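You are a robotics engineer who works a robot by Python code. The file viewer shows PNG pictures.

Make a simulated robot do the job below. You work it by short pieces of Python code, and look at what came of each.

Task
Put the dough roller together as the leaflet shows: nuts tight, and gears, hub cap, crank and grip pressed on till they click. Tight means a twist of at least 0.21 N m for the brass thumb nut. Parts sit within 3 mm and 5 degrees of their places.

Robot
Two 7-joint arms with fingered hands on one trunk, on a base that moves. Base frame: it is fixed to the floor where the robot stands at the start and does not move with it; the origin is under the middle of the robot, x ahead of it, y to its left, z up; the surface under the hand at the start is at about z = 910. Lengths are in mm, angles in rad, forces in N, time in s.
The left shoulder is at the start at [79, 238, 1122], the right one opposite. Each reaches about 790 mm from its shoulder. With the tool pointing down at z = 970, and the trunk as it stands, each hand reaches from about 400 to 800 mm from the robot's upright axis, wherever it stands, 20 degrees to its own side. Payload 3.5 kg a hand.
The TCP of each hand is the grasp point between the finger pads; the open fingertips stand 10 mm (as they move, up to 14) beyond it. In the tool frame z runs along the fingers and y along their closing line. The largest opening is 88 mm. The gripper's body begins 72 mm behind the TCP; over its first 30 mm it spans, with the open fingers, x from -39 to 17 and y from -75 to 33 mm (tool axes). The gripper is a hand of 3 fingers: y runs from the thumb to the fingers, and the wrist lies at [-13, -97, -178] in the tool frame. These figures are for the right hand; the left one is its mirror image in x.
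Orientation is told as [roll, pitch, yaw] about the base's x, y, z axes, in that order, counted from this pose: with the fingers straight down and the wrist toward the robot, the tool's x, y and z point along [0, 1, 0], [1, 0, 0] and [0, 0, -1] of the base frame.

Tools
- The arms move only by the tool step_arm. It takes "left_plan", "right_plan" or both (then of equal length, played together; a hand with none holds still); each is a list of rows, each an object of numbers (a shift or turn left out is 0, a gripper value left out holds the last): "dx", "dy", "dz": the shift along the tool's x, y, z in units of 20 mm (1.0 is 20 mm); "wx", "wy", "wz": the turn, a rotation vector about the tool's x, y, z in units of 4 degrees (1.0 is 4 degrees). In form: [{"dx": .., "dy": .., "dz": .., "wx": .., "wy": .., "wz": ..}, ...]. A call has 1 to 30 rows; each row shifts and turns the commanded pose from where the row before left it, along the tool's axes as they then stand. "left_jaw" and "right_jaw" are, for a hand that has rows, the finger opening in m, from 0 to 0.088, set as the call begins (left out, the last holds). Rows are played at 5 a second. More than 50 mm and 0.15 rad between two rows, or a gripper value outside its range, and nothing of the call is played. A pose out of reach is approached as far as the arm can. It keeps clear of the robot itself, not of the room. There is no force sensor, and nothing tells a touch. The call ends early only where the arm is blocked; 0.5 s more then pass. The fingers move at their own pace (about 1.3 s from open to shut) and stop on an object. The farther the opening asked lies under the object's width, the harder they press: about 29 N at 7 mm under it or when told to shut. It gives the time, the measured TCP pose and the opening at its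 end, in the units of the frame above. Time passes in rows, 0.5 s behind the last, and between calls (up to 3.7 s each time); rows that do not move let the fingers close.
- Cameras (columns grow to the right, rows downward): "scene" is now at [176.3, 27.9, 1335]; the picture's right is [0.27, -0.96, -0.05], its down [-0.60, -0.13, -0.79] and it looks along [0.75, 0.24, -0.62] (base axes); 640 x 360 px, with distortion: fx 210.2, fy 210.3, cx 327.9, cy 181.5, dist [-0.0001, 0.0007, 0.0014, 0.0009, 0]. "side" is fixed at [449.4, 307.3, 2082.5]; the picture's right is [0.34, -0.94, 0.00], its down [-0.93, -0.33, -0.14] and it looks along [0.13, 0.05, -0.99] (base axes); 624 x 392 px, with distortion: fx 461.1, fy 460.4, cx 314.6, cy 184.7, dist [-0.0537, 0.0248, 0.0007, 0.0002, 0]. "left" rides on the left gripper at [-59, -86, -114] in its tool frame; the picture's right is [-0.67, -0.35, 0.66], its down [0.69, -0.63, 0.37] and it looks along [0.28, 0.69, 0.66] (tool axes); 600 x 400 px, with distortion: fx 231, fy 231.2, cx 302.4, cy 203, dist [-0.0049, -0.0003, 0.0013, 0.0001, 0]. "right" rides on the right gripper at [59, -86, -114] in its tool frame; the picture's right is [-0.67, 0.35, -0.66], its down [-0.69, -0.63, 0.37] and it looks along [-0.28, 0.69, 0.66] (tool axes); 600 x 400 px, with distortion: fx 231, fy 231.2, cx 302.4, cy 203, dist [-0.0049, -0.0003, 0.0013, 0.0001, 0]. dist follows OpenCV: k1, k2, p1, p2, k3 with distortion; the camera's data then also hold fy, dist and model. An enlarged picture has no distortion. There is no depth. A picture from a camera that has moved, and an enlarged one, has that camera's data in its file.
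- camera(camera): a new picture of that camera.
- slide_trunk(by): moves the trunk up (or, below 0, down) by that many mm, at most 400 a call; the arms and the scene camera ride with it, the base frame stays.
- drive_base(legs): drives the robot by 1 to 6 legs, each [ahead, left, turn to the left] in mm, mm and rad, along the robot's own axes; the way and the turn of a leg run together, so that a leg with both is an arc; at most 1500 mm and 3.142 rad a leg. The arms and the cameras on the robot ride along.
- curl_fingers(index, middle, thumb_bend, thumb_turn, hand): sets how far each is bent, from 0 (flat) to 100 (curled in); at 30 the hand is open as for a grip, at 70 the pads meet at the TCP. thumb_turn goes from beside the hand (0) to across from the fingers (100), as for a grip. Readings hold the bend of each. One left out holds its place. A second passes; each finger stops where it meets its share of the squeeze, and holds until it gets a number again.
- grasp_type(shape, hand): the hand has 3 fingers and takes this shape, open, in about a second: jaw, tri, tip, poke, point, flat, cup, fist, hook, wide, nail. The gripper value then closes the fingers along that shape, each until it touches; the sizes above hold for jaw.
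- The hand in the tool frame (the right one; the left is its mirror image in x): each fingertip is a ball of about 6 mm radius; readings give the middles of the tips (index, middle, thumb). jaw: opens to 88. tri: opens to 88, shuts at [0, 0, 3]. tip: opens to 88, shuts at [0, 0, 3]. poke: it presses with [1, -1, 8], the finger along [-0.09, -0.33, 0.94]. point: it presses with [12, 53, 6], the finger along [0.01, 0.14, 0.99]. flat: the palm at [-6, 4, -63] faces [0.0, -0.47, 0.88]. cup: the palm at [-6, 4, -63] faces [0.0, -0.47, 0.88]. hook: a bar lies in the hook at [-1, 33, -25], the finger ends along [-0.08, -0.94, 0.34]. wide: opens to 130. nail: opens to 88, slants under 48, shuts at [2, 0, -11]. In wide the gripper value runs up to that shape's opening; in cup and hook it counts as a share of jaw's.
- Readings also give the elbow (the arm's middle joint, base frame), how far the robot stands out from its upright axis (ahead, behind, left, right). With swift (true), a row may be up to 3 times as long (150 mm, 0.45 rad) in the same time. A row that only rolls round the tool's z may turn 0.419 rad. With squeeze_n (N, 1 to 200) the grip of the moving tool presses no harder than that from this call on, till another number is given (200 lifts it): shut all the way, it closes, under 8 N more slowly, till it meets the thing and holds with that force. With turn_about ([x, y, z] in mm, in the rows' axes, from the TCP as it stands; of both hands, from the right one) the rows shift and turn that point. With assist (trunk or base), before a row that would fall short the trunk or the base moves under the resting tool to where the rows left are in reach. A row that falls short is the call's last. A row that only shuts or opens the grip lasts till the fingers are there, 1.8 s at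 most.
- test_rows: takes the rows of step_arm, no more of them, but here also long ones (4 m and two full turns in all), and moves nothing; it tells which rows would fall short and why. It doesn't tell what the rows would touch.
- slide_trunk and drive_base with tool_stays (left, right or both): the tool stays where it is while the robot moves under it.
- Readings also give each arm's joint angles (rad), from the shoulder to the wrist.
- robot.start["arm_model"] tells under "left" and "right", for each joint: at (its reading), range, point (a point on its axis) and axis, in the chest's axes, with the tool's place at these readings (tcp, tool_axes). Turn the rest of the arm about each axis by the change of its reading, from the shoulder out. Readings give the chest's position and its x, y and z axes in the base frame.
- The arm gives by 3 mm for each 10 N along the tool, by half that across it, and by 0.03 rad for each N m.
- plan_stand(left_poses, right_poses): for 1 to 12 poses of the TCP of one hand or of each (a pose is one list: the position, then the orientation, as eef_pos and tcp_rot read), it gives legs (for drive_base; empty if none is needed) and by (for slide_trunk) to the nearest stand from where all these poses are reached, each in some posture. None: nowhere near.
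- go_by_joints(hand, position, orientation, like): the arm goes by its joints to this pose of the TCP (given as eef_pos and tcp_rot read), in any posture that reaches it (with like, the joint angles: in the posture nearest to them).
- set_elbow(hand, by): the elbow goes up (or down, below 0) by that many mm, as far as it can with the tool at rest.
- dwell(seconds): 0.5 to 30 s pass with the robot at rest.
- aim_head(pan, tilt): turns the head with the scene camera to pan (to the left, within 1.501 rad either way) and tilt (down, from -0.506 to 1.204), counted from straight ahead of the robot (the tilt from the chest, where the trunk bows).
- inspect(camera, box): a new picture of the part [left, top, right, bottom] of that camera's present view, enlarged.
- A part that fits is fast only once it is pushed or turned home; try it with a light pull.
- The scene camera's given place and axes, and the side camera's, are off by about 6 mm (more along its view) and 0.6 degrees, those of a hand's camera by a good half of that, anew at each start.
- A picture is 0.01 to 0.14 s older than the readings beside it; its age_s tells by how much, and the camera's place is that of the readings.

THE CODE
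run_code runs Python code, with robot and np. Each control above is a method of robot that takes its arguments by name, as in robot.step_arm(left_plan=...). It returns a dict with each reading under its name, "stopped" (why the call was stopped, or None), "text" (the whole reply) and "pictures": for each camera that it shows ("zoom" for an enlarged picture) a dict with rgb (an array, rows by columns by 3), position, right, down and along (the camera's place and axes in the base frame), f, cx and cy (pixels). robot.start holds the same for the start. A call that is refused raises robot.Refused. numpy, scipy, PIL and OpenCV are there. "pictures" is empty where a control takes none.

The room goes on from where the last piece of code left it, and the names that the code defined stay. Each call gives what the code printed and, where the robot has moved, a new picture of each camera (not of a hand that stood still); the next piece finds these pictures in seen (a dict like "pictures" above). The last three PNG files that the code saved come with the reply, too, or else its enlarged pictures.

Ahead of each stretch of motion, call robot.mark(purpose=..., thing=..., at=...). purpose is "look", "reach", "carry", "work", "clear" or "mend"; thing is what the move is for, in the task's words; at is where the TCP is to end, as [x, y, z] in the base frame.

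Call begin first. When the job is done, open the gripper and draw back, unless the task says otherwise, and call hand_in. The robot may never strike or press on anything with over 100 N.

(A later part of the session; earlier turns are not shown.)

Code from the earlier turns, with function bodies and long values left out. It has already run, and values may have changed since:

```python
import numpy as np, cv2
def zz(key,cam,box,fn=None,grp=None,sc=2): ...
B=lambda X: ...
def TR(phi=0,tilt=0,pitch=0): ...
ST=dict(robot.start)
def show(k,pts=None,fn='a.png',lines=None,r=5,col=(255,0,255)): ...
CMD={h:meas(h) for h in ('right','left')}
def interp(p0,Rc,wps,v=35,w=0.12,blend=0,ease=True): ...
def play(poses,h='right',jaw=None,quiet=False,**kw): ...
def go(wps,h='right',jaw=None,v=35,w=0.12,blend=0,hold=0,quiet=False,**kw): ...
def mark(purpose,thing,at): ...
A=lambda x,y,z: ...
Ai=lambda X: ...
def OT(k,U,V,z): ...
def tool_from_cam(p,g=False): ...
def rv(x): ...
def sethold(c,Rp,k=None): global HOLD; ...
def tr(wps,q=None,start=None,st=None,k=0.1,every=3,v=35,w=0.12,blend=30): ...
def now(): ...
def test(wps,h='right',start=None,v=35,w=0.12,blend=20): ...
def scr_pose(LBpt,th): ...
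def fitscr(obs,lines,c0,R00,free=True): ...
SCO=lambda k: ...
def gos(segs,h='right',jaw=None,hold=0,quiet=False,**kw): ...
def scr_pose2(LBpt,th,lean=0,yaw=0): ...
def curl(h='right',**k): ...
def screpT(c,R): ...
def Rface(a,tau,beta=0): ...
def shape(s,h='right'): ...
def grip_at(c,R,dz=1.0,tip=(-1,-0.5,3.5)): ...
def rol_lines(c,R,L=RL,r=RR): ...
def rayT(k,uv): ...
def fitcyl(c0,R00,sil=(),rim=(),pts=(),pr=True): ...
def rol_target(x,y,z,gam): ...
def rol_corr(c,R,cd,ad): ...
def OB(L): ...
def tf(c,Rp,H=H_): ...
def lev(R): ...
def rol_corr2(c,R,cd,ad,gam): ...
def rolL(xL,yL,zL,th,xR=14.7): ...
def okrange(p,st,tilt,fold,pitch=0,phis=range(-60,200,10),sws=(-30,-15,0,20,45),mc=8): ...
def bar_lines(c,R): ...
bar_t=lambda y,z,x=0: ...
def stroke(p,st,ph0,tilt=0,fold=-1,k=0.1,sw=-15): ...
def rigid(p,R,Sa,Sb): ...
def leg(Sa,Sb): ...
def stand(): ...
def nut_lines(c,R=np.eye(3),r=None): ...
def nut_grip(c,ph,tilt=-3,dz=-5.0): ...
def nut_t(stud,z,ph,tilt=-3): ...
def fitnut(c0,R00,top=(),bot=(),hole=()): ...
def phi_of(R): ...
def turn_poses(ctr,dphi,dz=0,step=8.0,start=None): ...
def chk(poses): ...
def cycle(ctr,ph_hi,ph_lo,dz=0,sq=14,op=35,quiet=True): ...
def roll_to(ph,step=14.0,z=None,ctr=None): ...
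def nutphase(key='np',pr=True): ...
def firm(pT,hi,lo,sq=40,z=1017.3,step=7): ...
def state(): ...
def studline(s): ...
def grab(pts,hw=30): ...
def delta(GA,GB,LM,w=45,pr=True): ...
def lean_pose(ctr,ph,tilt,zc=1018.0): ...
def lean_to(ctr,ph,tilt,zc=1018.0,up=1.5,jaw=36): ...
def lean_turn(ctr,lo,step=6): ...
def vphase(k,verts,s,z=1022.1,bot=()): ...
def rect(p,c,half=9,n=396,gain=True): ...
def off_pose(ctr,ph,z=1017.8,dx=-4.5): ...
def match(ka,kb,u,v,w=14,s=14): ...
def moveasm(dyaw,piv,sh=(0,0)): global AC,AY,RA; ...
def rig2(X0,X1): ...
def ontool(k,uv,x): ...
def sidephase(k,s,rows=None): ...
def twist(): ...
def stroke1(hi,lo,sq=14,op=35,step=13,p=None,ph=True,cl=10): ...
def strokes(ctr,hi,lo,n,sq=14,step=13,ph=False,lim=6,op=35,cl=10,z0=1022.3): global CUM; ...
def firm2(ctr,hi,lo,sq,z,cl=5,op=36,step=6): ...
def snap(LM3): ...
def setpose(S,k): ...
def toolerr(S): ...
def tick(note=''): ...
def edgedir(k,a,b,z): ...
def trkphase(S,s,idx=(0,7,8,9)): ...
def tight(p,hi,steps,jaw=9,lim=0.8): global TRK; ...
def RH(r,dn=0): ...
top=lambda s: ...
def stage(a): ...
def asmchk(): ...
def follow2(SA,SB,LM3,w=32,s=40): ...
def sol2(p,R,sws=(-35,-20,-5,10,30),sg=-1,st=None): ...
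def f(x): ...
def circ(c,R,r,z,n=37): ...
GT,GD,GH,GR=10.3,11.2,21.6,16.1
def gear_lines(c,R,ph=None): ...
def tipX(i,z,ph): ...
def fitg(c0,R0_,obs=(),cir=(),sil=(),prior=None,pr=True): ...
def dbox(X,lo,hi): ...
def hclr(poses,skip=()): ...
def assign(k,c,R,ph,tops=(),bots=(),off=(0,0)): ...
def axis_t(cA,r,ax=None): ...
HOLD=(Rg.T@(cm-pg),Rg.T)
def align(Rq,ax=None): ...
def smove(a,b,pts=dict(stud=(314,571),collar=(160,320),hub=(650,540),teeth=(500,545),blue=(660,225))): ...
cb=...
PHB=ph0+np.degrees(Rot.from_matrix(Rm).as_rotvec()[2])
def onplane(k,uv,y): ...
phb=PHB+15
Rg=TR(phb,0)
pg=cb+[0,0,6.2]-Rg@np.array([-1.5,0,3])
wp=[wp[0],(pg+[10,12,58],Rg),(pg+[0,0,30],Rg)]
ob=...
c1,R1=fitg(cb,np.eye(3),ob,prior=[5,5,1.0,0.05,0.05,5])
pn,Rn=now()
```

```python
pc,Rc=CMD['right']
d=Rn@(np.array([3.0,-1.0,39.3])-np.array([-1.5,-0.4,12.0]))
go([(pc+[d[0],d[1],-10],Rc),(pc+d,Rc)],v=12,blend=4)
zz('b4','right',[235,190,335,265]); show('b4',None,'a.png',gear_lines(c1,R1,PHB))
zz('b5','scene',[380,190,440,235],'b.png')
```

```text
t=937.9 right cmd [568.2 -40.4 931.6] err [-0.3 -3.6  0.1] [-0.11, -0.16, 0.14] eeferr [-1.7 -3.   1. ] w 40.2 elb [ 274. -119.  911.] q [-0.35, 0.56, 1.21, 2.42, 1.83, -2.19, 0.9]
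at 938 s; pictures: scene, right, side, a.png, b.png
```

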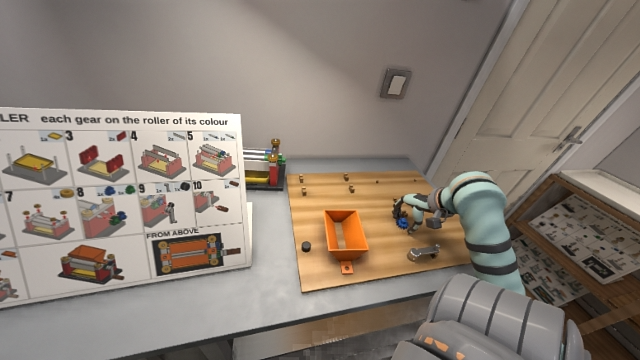

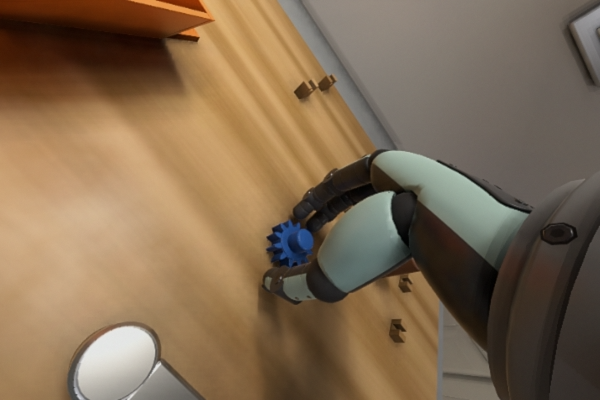

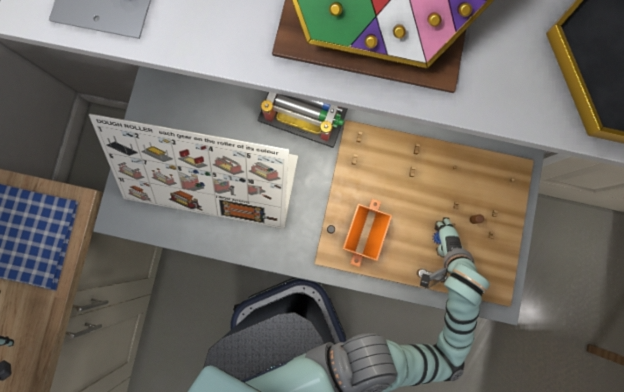

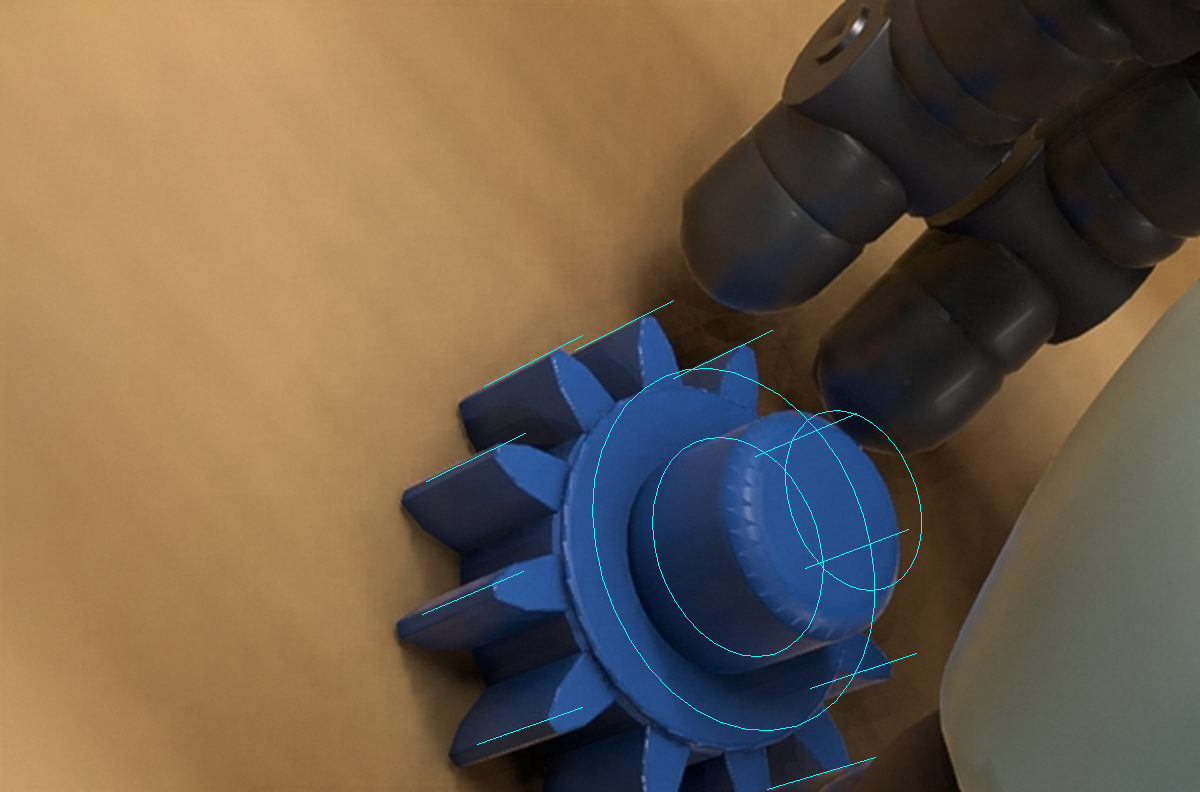

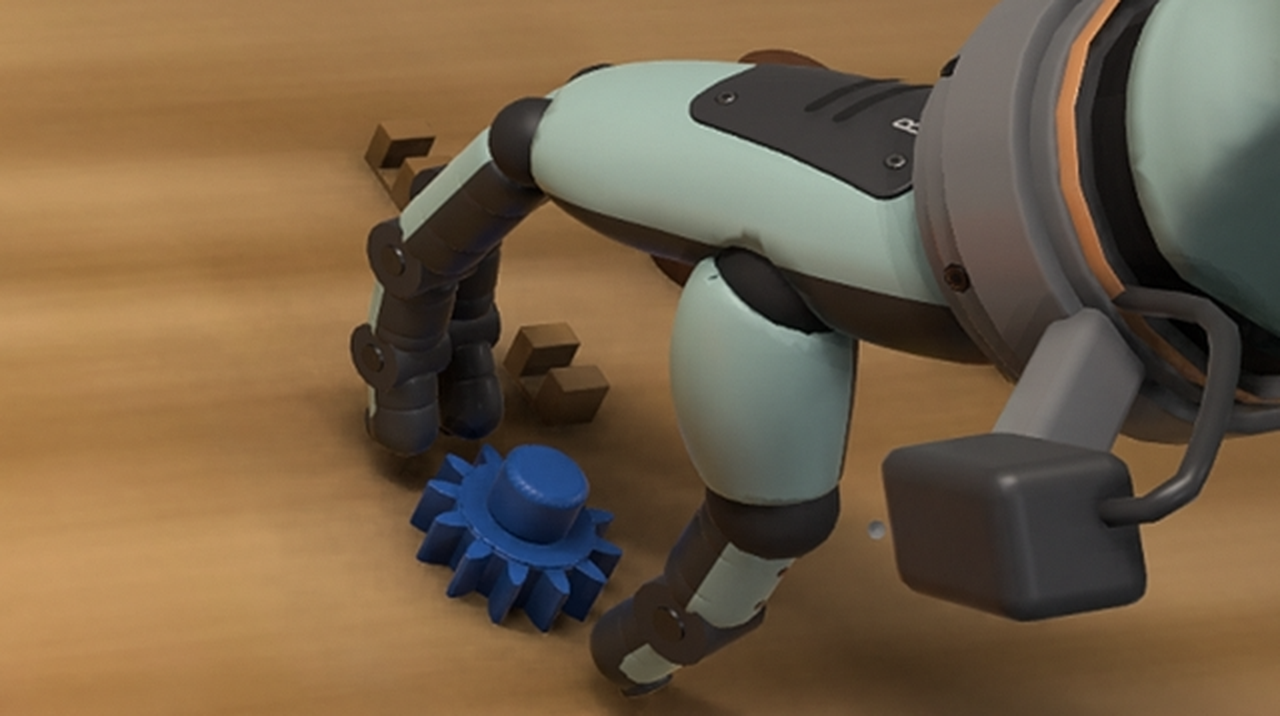

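```python
ob=assign('b4',c1,R1,PHB,[(556,352),(647,317),(747,347),(499,447),(495,589),(553,724),(890,673)],[(459,406),(402,497),(397,629),(452,761)],off=(-26,16))
c2,R2=fitg(c1,R1,ob,prior=[5,5,3.0,0.05,0.05,5])
pn,Rn=tool_from_cam('b4',True); print('tool',pn,'gear in tool',Rn.T@(c2-pn)); print(now()[0],ST['right_fingertips'])
print('green HOLD',HOLD[0],np.degrees(np.arctan2(HOLD[1][1,0],HOLD[1][0,0])),HOLD[1][:,2])
```

```text
fit [568.9 -44.8 920.6] [-0.02, 0.04, -0.37] sd [0.14, 0.05, 0.17, 0.05, 0.05, 0.09] res [ 1.  1.  2.  1.  1.  1. -1.  3.  0. -1.  0. -0.  0. -3.  1. -3. -1.  1. -1.  1. -2. -1. -0.  0. -1. -0.  1. -0.]
tool [567.9 -43.9 931.7] gear in tool [-1.   0.8 11.1]
[567.9 -43.9 931.7] [[4.6, 26.5, 2.4], [-9.2, 26.0, 5.0], [0.4, -27.7, 1.4]]
green HOLD [-2.5 -1.6 10.2] 74.23218057339149 [ 0.1 -0.  -1. ]
at 938 s; pictures: none, as the robot has not moved
```

```python
pc,Rc=CMD['right']
go([(pc+Rn@np.array([0.3,0.8,1.2]),Rc)],v=12,quiet=True)
play([CMD['right']],jaw=8,squeeze_n=10)
print(ST['right_fingertips'])
zz('b6','right',[235,190,335,265]); show('b6',None,'a.png',gear_lines(c2,R2,PHB))
```

```text
t=939.7 right cmd [569.  -39.9 930.4] err [ 0.6 -3.1  1.6] [-0.2, -0.29, 0.16] eeferr [-2.2 -3.1  1.4] w 24.4 elb [ 274. -121.  908.] q [-0.35, 0.56, 1.21, 2.42, 1.83, -2.19, 0.9] 
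[[6.4, 16.4, 3.0], [-10.0, 17.3, 4.0], [0.2, -17.7, 2.0]]
at 940 s; pictures: scene, right, side, a.png
```

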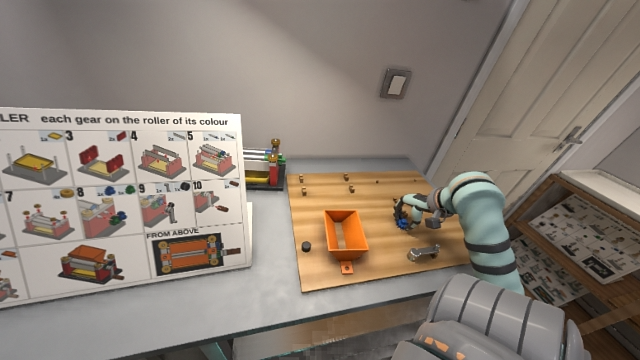

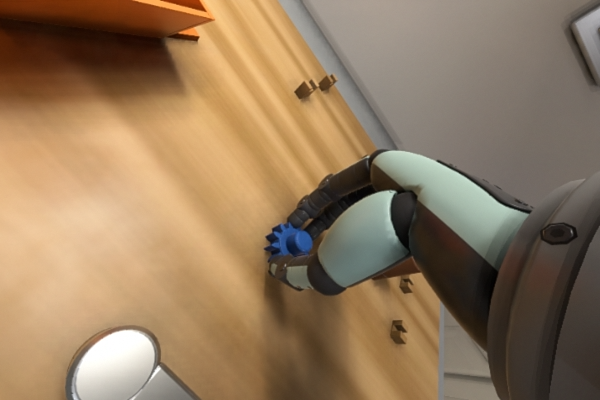

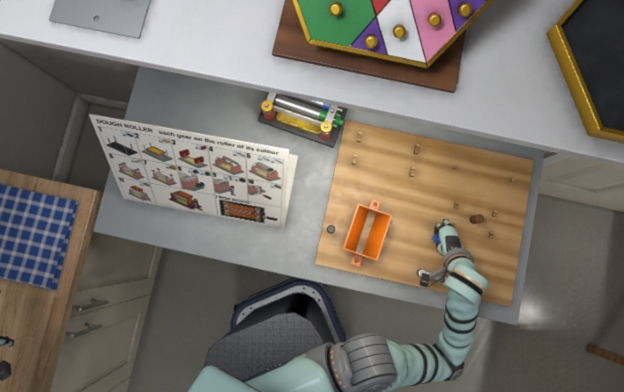

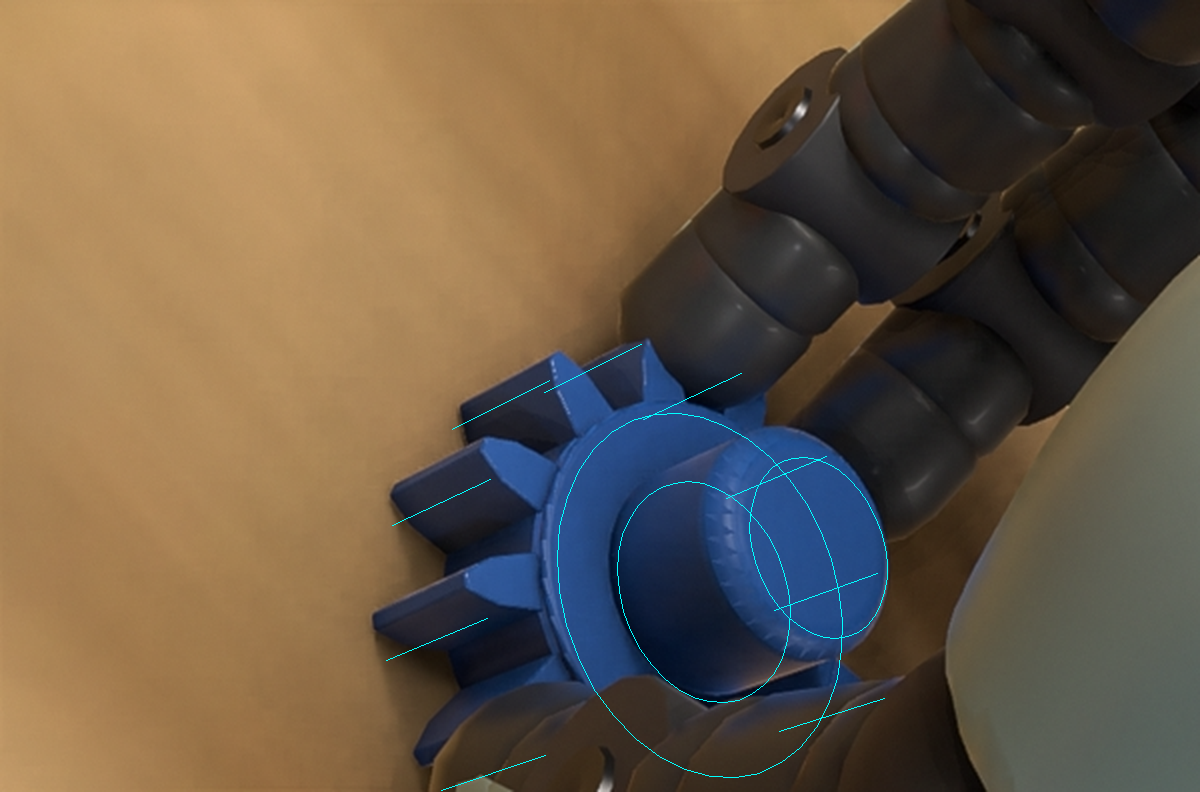

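```python
ob=assign('b6',c2,R2,PHB,[(555,353),(647,340),(483,440),(466,572)],[(461,409),(391,494),(373,620),(416,754)],off=(0,-25))
c3,R3=fitg(c2,R2,ob,cir=[('b6',(543,560),11.3,GD),('b6',(611,570),6.85,GD),('b6',(660,400),11.3,GD)],prior=[5,5,3.0,0.3,0.3,5])
show('b6',None,'a.png',gear_lines(c3,R3,PHB))
HOLDG=HOLD
sethold(c3,R3@rv([0,0,PHB]),'b6'); print(HOLD[0],HOLD[1][:,2])
def phase(Rq):
    a=RA.T@Rq[:,0]; return np.degrees(np.arctan2(a[2],a[0]))%30
for r in (60,65,70,75,80,85,90,95):
    p_,R_=axis_t(A(14.8,-109,991),r); print(r,p_,round(phase(R_@HOLD[1]),1),[Ai(p_+R_@np.array(x)).round(0) for x in ST['right_fingertips']])
```

```text
fit [569.2 -44.2 920.1] [-1.4, 0.27, -6.79] sd [0.21, 0.07, 0.26, 0.19, 0.18, 0.16] res [-2.  3.  3. -4.  2.  1.  3.  1. -1. -0. -1. -2. -1. -1. -0. -0. -2.  5. -2.  0.  0. -0. -5.  1. -1.]
[-1.  -0.6 11.9] [ 0.  0. -1.]
60 [817.9 232.2 991.1] 8.1 [array([  29., -118.,  980.]), array([  16., -117.,  971.]), array([   7., -119., 1007.])]
65 [817.9 232.2 991. ] 3.1 [array([  28., -118.,  979.]), array([  14., -117.,  971.]), array([   8., -119., 1007.])]
70 [817.9 232.2 990.9] 28.1 [array([  27., -118.,  978.]), array([  12., -117.,  971.]), array([  10., -119., 1008.])]
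75 [817.9 232.2 990.9] 23.1 [array([  26., -118.,  977.]), array([  11., -117.,  972.]), array([  11., -119., 1008.])]
80 [817.9 232.2 990.8] 18.1 [array([  25., -118.,  976.]), array([   9., -117.,  972.]), array([  13., -119., 1008.])]
85 [817.9 232.2 990.7] 13.1 [array([  23., -118.,  975.]), array([   7., -117.,  973.]), array([  14., -119., 1008.])]
90 [817.9 232.2 990.6] 8.1 [array([  22., -118.,  974.]), array([   6., -117.,  973.]), array([  16., -119., 1008.])]
95 [817.8 232.3 990.6] 3.1 [array([  21., -118.,  974.]), array([   4., -117.,  974.]), array([  17., -119., 1008.])]
at 940 s; pictures: a.png
```

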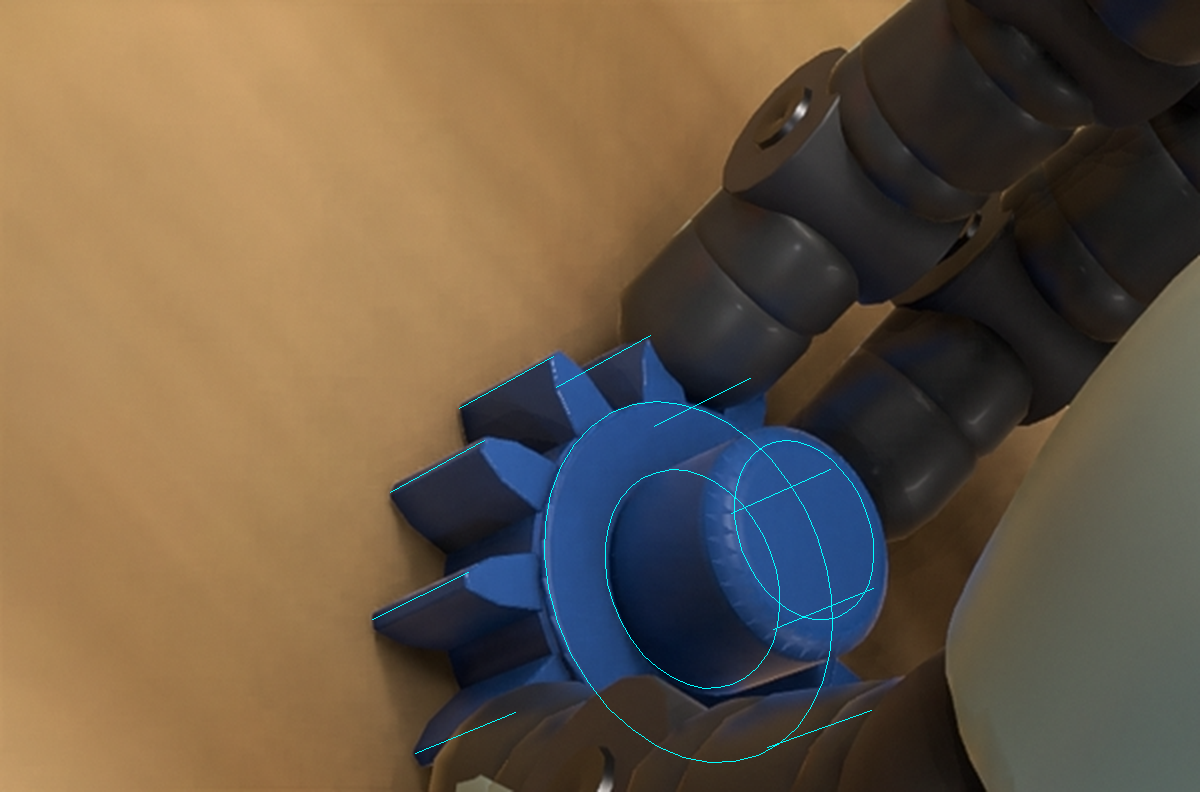

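```python
c3,R3=fitg(c2,R2,ob,cir=[('b6',(543,560),11.3,GD),('b6',(611,570),6.85,GD),('b6',(660,400),11.3,GD),('b6',(715,697),6.85,GD)],sil=[('b6',(690,462),6.85),('b6',(790,671),6.85)],prior=[5,5,3.0,3,3,5])
show('b6',None,'a.png',gear_lines(c3,R3,PHB))
sethold(c3,R3@rv([0,0,PHB]),'b6'); print(HOLD[0],HOLD[1][:,2].round(3).tolist())
pt,Rt=axis_t(A(14.8,-110,991.5),78); print(phase(Rt@HOLD[1]))
pc,Rc=CMD['right']
wp=[(pc+[2,4,45],Rc),(pt-RA[:,1]*45+[-8,0,16],Rt),(pt,Rt)]
test(wp); tr(wp,k=0.0); hclr(interp(*CMD['right'],wp,v=35,w=0.12,blend=25))
```

```text
fit [568.2 -44.  921.2] [-1.5, 0.35, -7.38] sd [0.19, 0.06, 0.24, 0.22, 0.22, 0.16] res [ 0.  3.  6. -3.  2.  1.  2.  1. -0.  1. -1. -1. -2.  1. -2.  3. -2.  4. -3. -4. -4.  3. -0.  0.  0. -1.  0. -1.]
[-0.7 -1.5 10.8] [0.02, 0.017, -1.0]
19.47292725478944
22 rows: every row is in reach | hand clr 64
    k 0.0 e0.00 st0.14 c4 [0.4, 1.2, 0.1, 1.5, 2.1, -1.3, 2.5]
    k 0.1 e0.00 st0.13 c6 [0.4, 1.3, -0.0, 1.5, 2.2, -1.1, 2.4]
    k 0.3 e0.00 st0.13 c30 [0.4, 1.3, -0.0, 1.5, 2.2, -1.2, 2.4]
   0 [570. -38. 948.] [-0.37, 0.64, 1.21, 2.42, 1.87, -2.19, 0.98] e 0.0 sw -49 elb [ 283. -136.  924.] clr 4
   3 [599.  -9. 979.] [-0.43, 0.92, 1.15, 2.29, 1.99, -2.12, 1.36] e 0.0 sw -38 elb [ 327. -172.  989.] clr 24
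   6 [637.  28. 984.] [-0.39, 1.1, 1.01, 2.1, 2.06, -2.01, 1.64] e 0.0 sw -31 elb [ 370. -174. 1023.] clr 23
   9 [675.  64. 989.] [-0.3, 1.23, 0.85, 1.91, 2.13, -1.87, 1.86] e 0.0 sw -26 elb [ 407. -165. 1043.] clr 43
   12 [714. 101. 994.] [-0.17, 1.31, 0.67, 1.75, 2.2, -1.71, 2.03] e 0.0 sw -23 elb [ 437. -150. 1053.] clr 53
   15 [752. 138. 999.] [-0.0, 1.33, 0.47, 1.62, 2.25, -1.55, 2.2] e 0.0 sw -21 elb [ 462. -132. 1053.] clr 53
   18 [ 790.  175. 1005.] [0.18, 1.31, 0.29, 1.53, 2.26, -1.39, 2.4] e 0.0 sw -22 elb [ 484. -111. 1042.] clr 42
   21 [818. 232. 990.] [0.4, 1.23, 0.07, 1.46, 2.14, -1.27, 2.5] e 0.0 sw -25 elb [ 512.  -74. 1025.] clr 25
   maxerr 0.0 maxstep 0.15 minclr 4
{'board': 19, 'table': 29, 'hopper': 62, 'grip': 66, 'crank': 46, 'crad': 14, 'crad2': 30, 'crad1': 56, 'asm': 39, 'plate': 38, 'wall': 64}
at 940 s; pictures: scene, side, a.png
```

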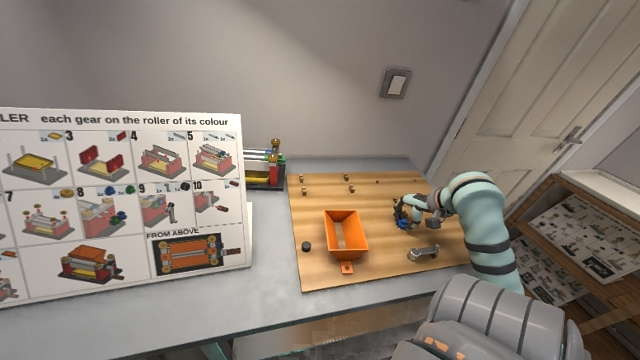

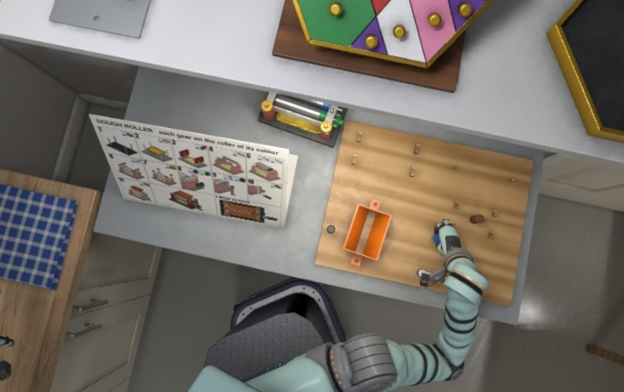

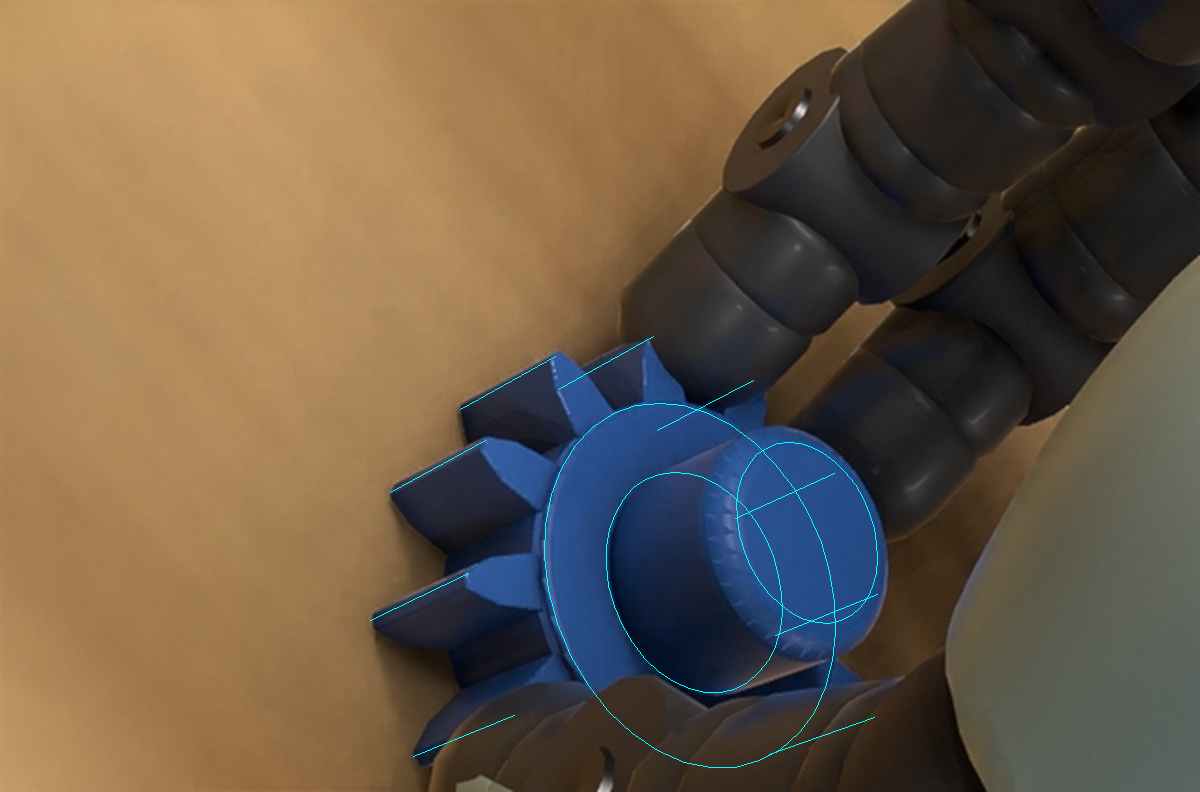

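```python
wp=[(pc+[2,4,55],Rc),(pt-RA[:,1]*45+[-8,0,18],Rt),(pt,Rt)]
mark('carry','blue gear',pt+RA[:,1]*24)
go(wp,blend=25)
print(ST['right_fingertips'])
zz('b7','right',[235,190,335,265],'a.png')
zz('b8','right',[140,190,320,330],'b.png')
zz('b9','side',[315,95,365,130],'c.png')
```

```text
t=944.6 right cmd [817.8 232.4 990.3] err [-2.3 -2.2 -1. ] [-0.26, 0.25, 0.12] eeferr [-3.1 -1.5  0.9] w 6.9 elb [ 509.  -80. 1038.] q [0.37, 1.28, 0.05, 1.48, 2.19, -1.22, 2.47] 
[[5.9, 10.5, 4.0], [-9.3, 10.2, 3.2], [0.0, -9.7, 3.1]]
at 945 s; pictures: scene, right, side, a.png, b.png, c.png
```

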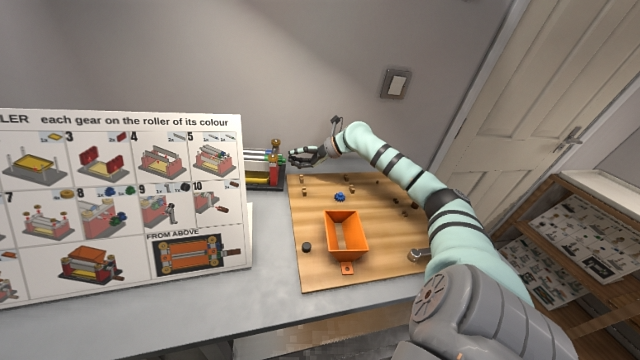

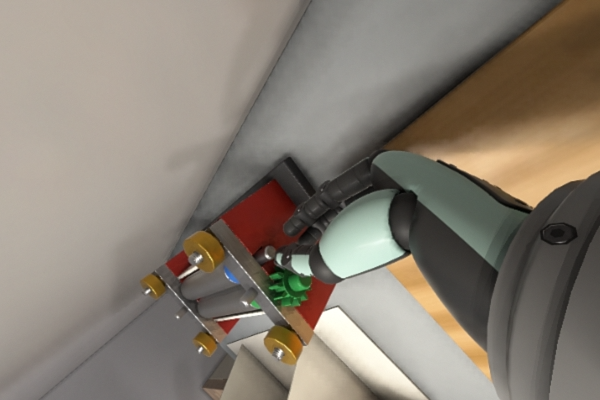

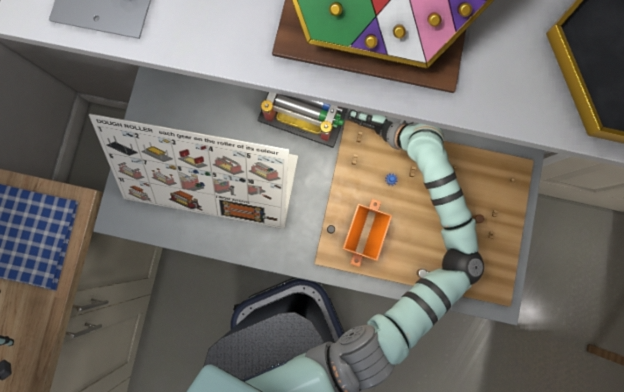

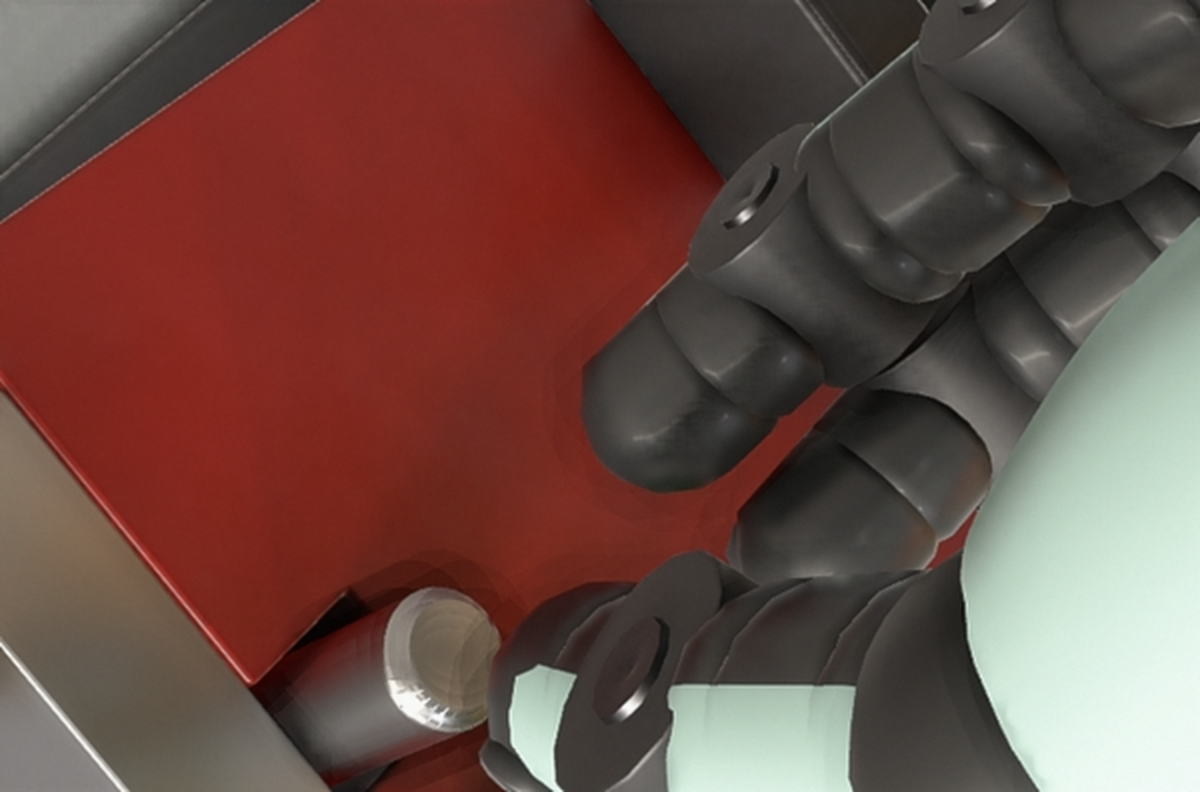

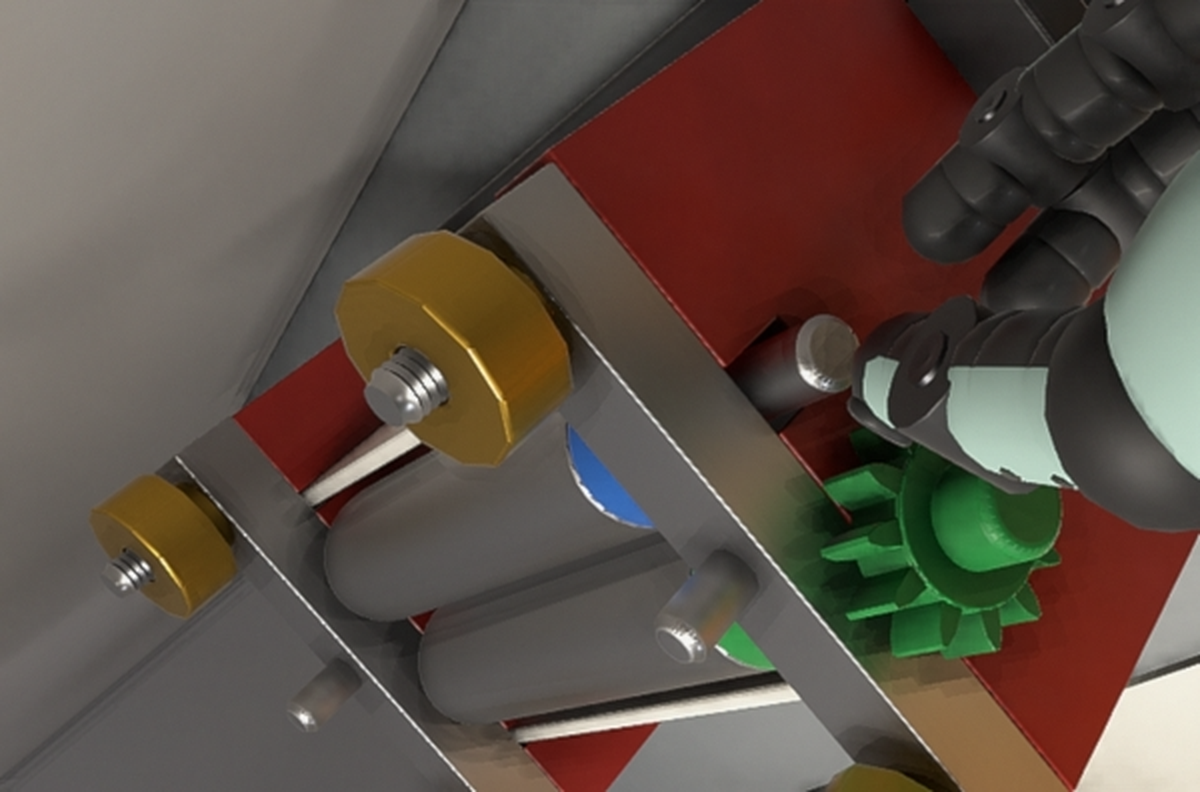

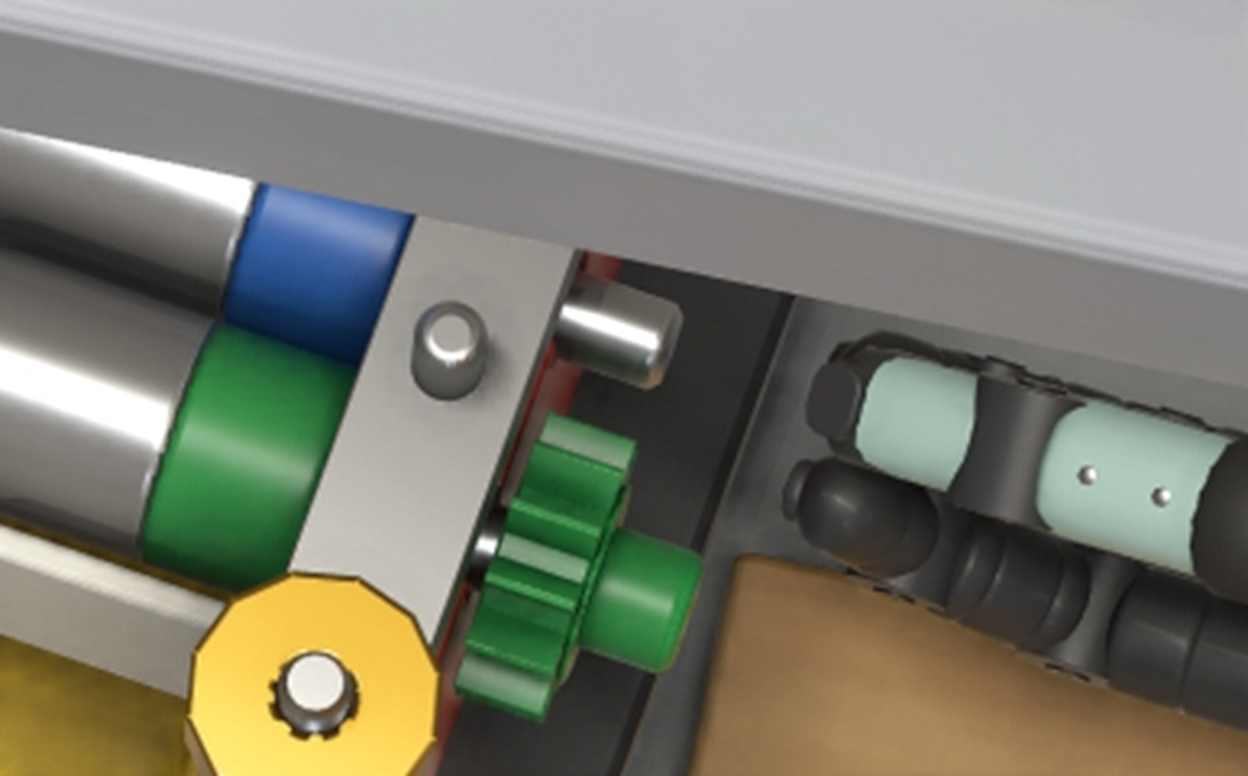

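```python
zz('b10','scene',[315,180,365,215],'a.png'); zz('b11','side',[370,162,415,197],'b.png'); zz('b12','side',[320,180,420,275],'c.png')
```

```text
at 945 s; pictures: a.png, b.png, c.png
```

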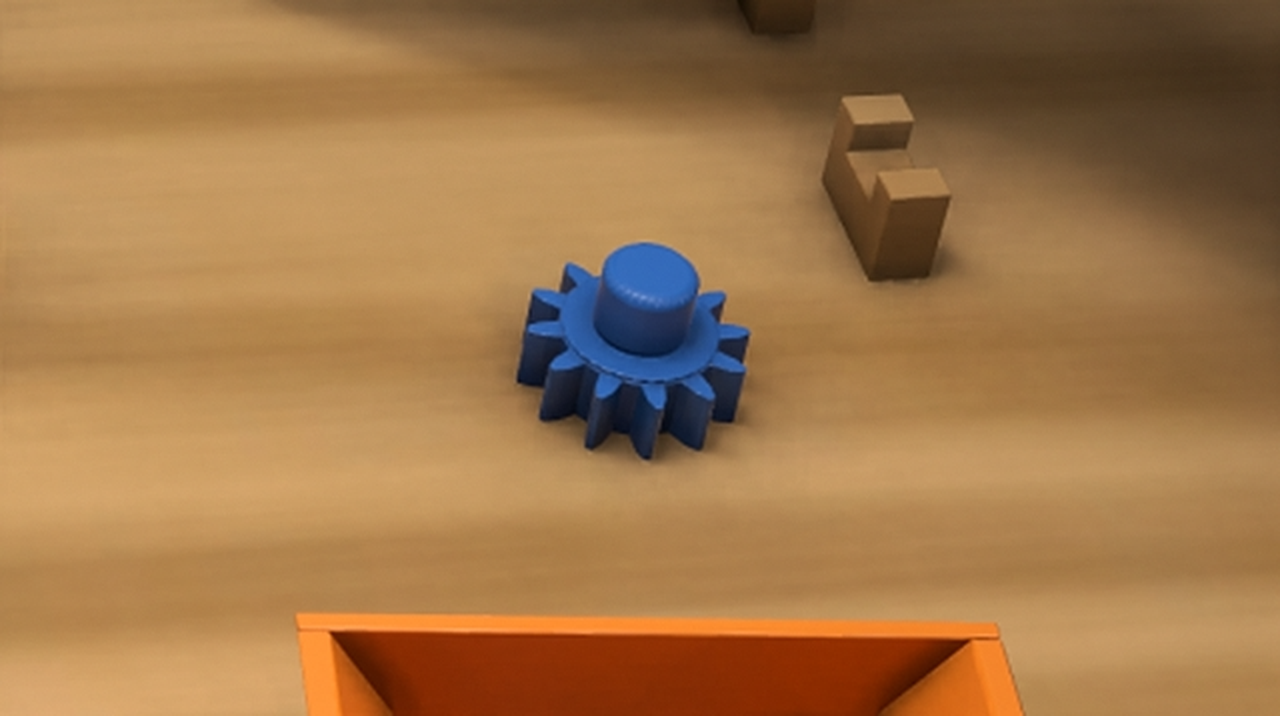

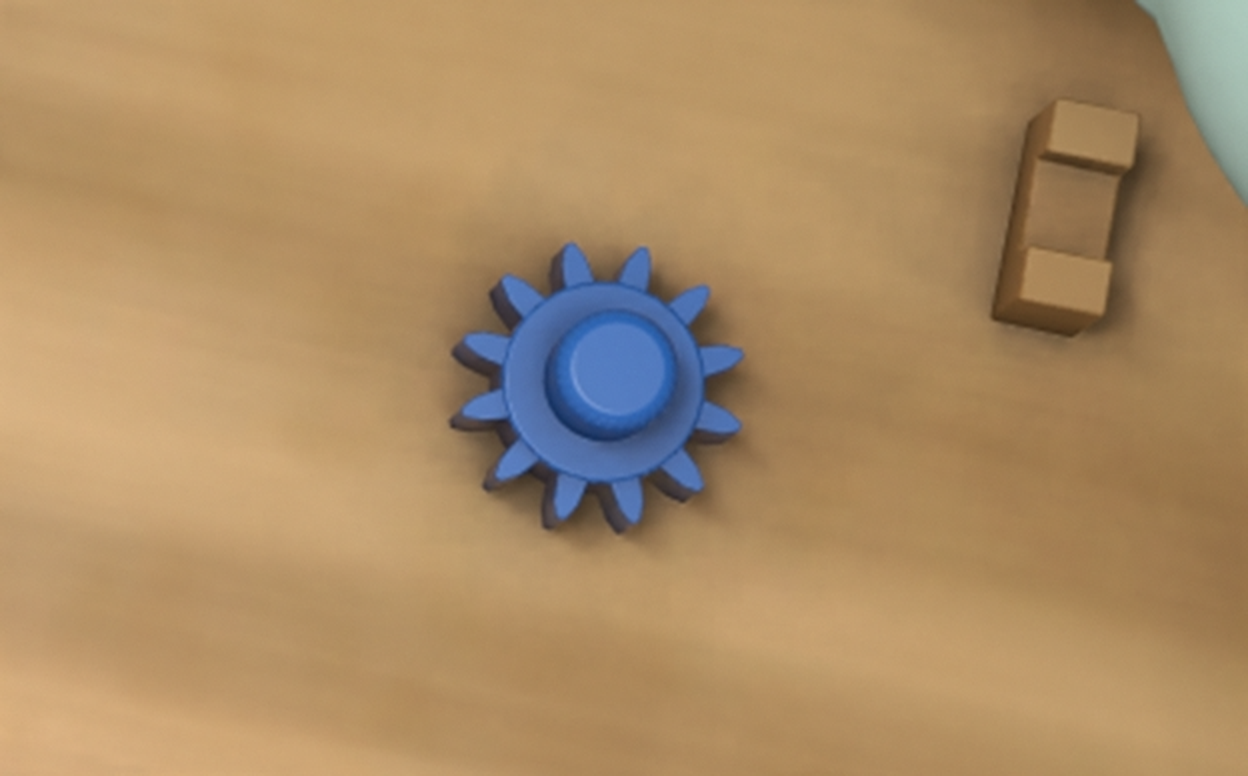

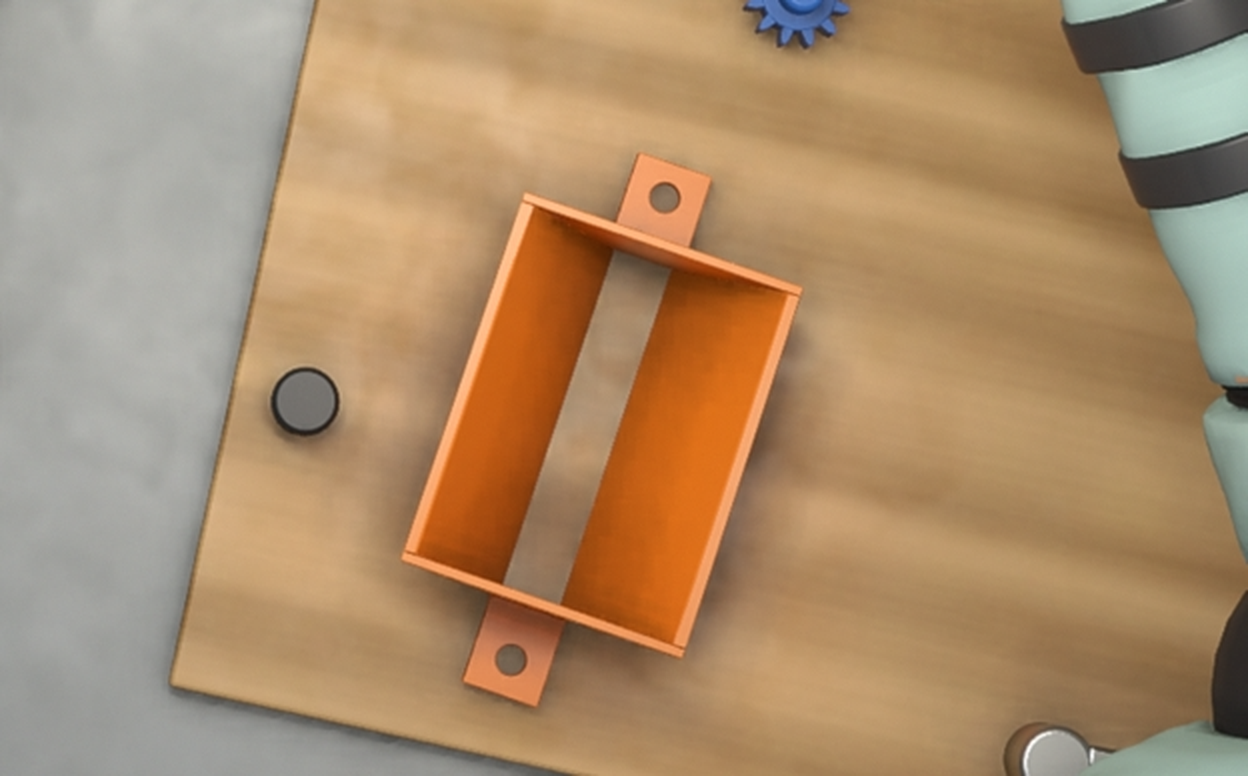

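```python
tp=[(571,243),(645,248),(709,286),(744,353),(742,425),(702,488),(636,523),(561,519),(499,480),(464,412),(466,338),(506,275)]
X=np.array([OT('b11',u,v,919.8+GT) for u,v in tp]); cb=np.r_[X[:,:2].mean(0),919.8]; a=np.degrees(np.arctan2(X[:,1]-cb[1],X[:,0]-cb[0]))
PHB=np.degrees(np.angle(np.exp(1j*np.radians(a*12)).mean()))/12; print(cb,PHB,np.linalg.norm(X[:,:2]-cb[:2],axis=1).mean())
show('b10',None,'a.png',gear_lines(cb,np.eye(3),PHB))
ft=np.array([[4.6,26.5,2.4],[-9.2,26.0,5.0],[0.4,-27.7,1.4]]); fc=np.array([[6.4,16.4,3.0],[-10,17.3,4.0],[0.2,-17.7,2.0]])
for tl,pi in ((0,0),(-7,0),(-7,2),(-7,-2)):
    R_=TR(0,tl,pi); print(tl,pi,(ft@R_.T)[:,2].round(1),(fc@R_.T)[:,2].round(1))
```

```text
[689.6  98.7 919.8] -5.873409770411 16.456587230019434
0 0 [-2.4 -5.  -1.4] [-3. -4. -2.]
-7 0 [-2.9 -3.8 -1.4] [-3.8 -2.8 -2. ]
-7 2 [-3.9 -4.7 -0.5] [-4.3 -3.3 -1.4]
-7 -2 [-2.  -2.9 -2.4] [-3.2 -2.1 -2.6]
at 945 s; pictures: a.png
```

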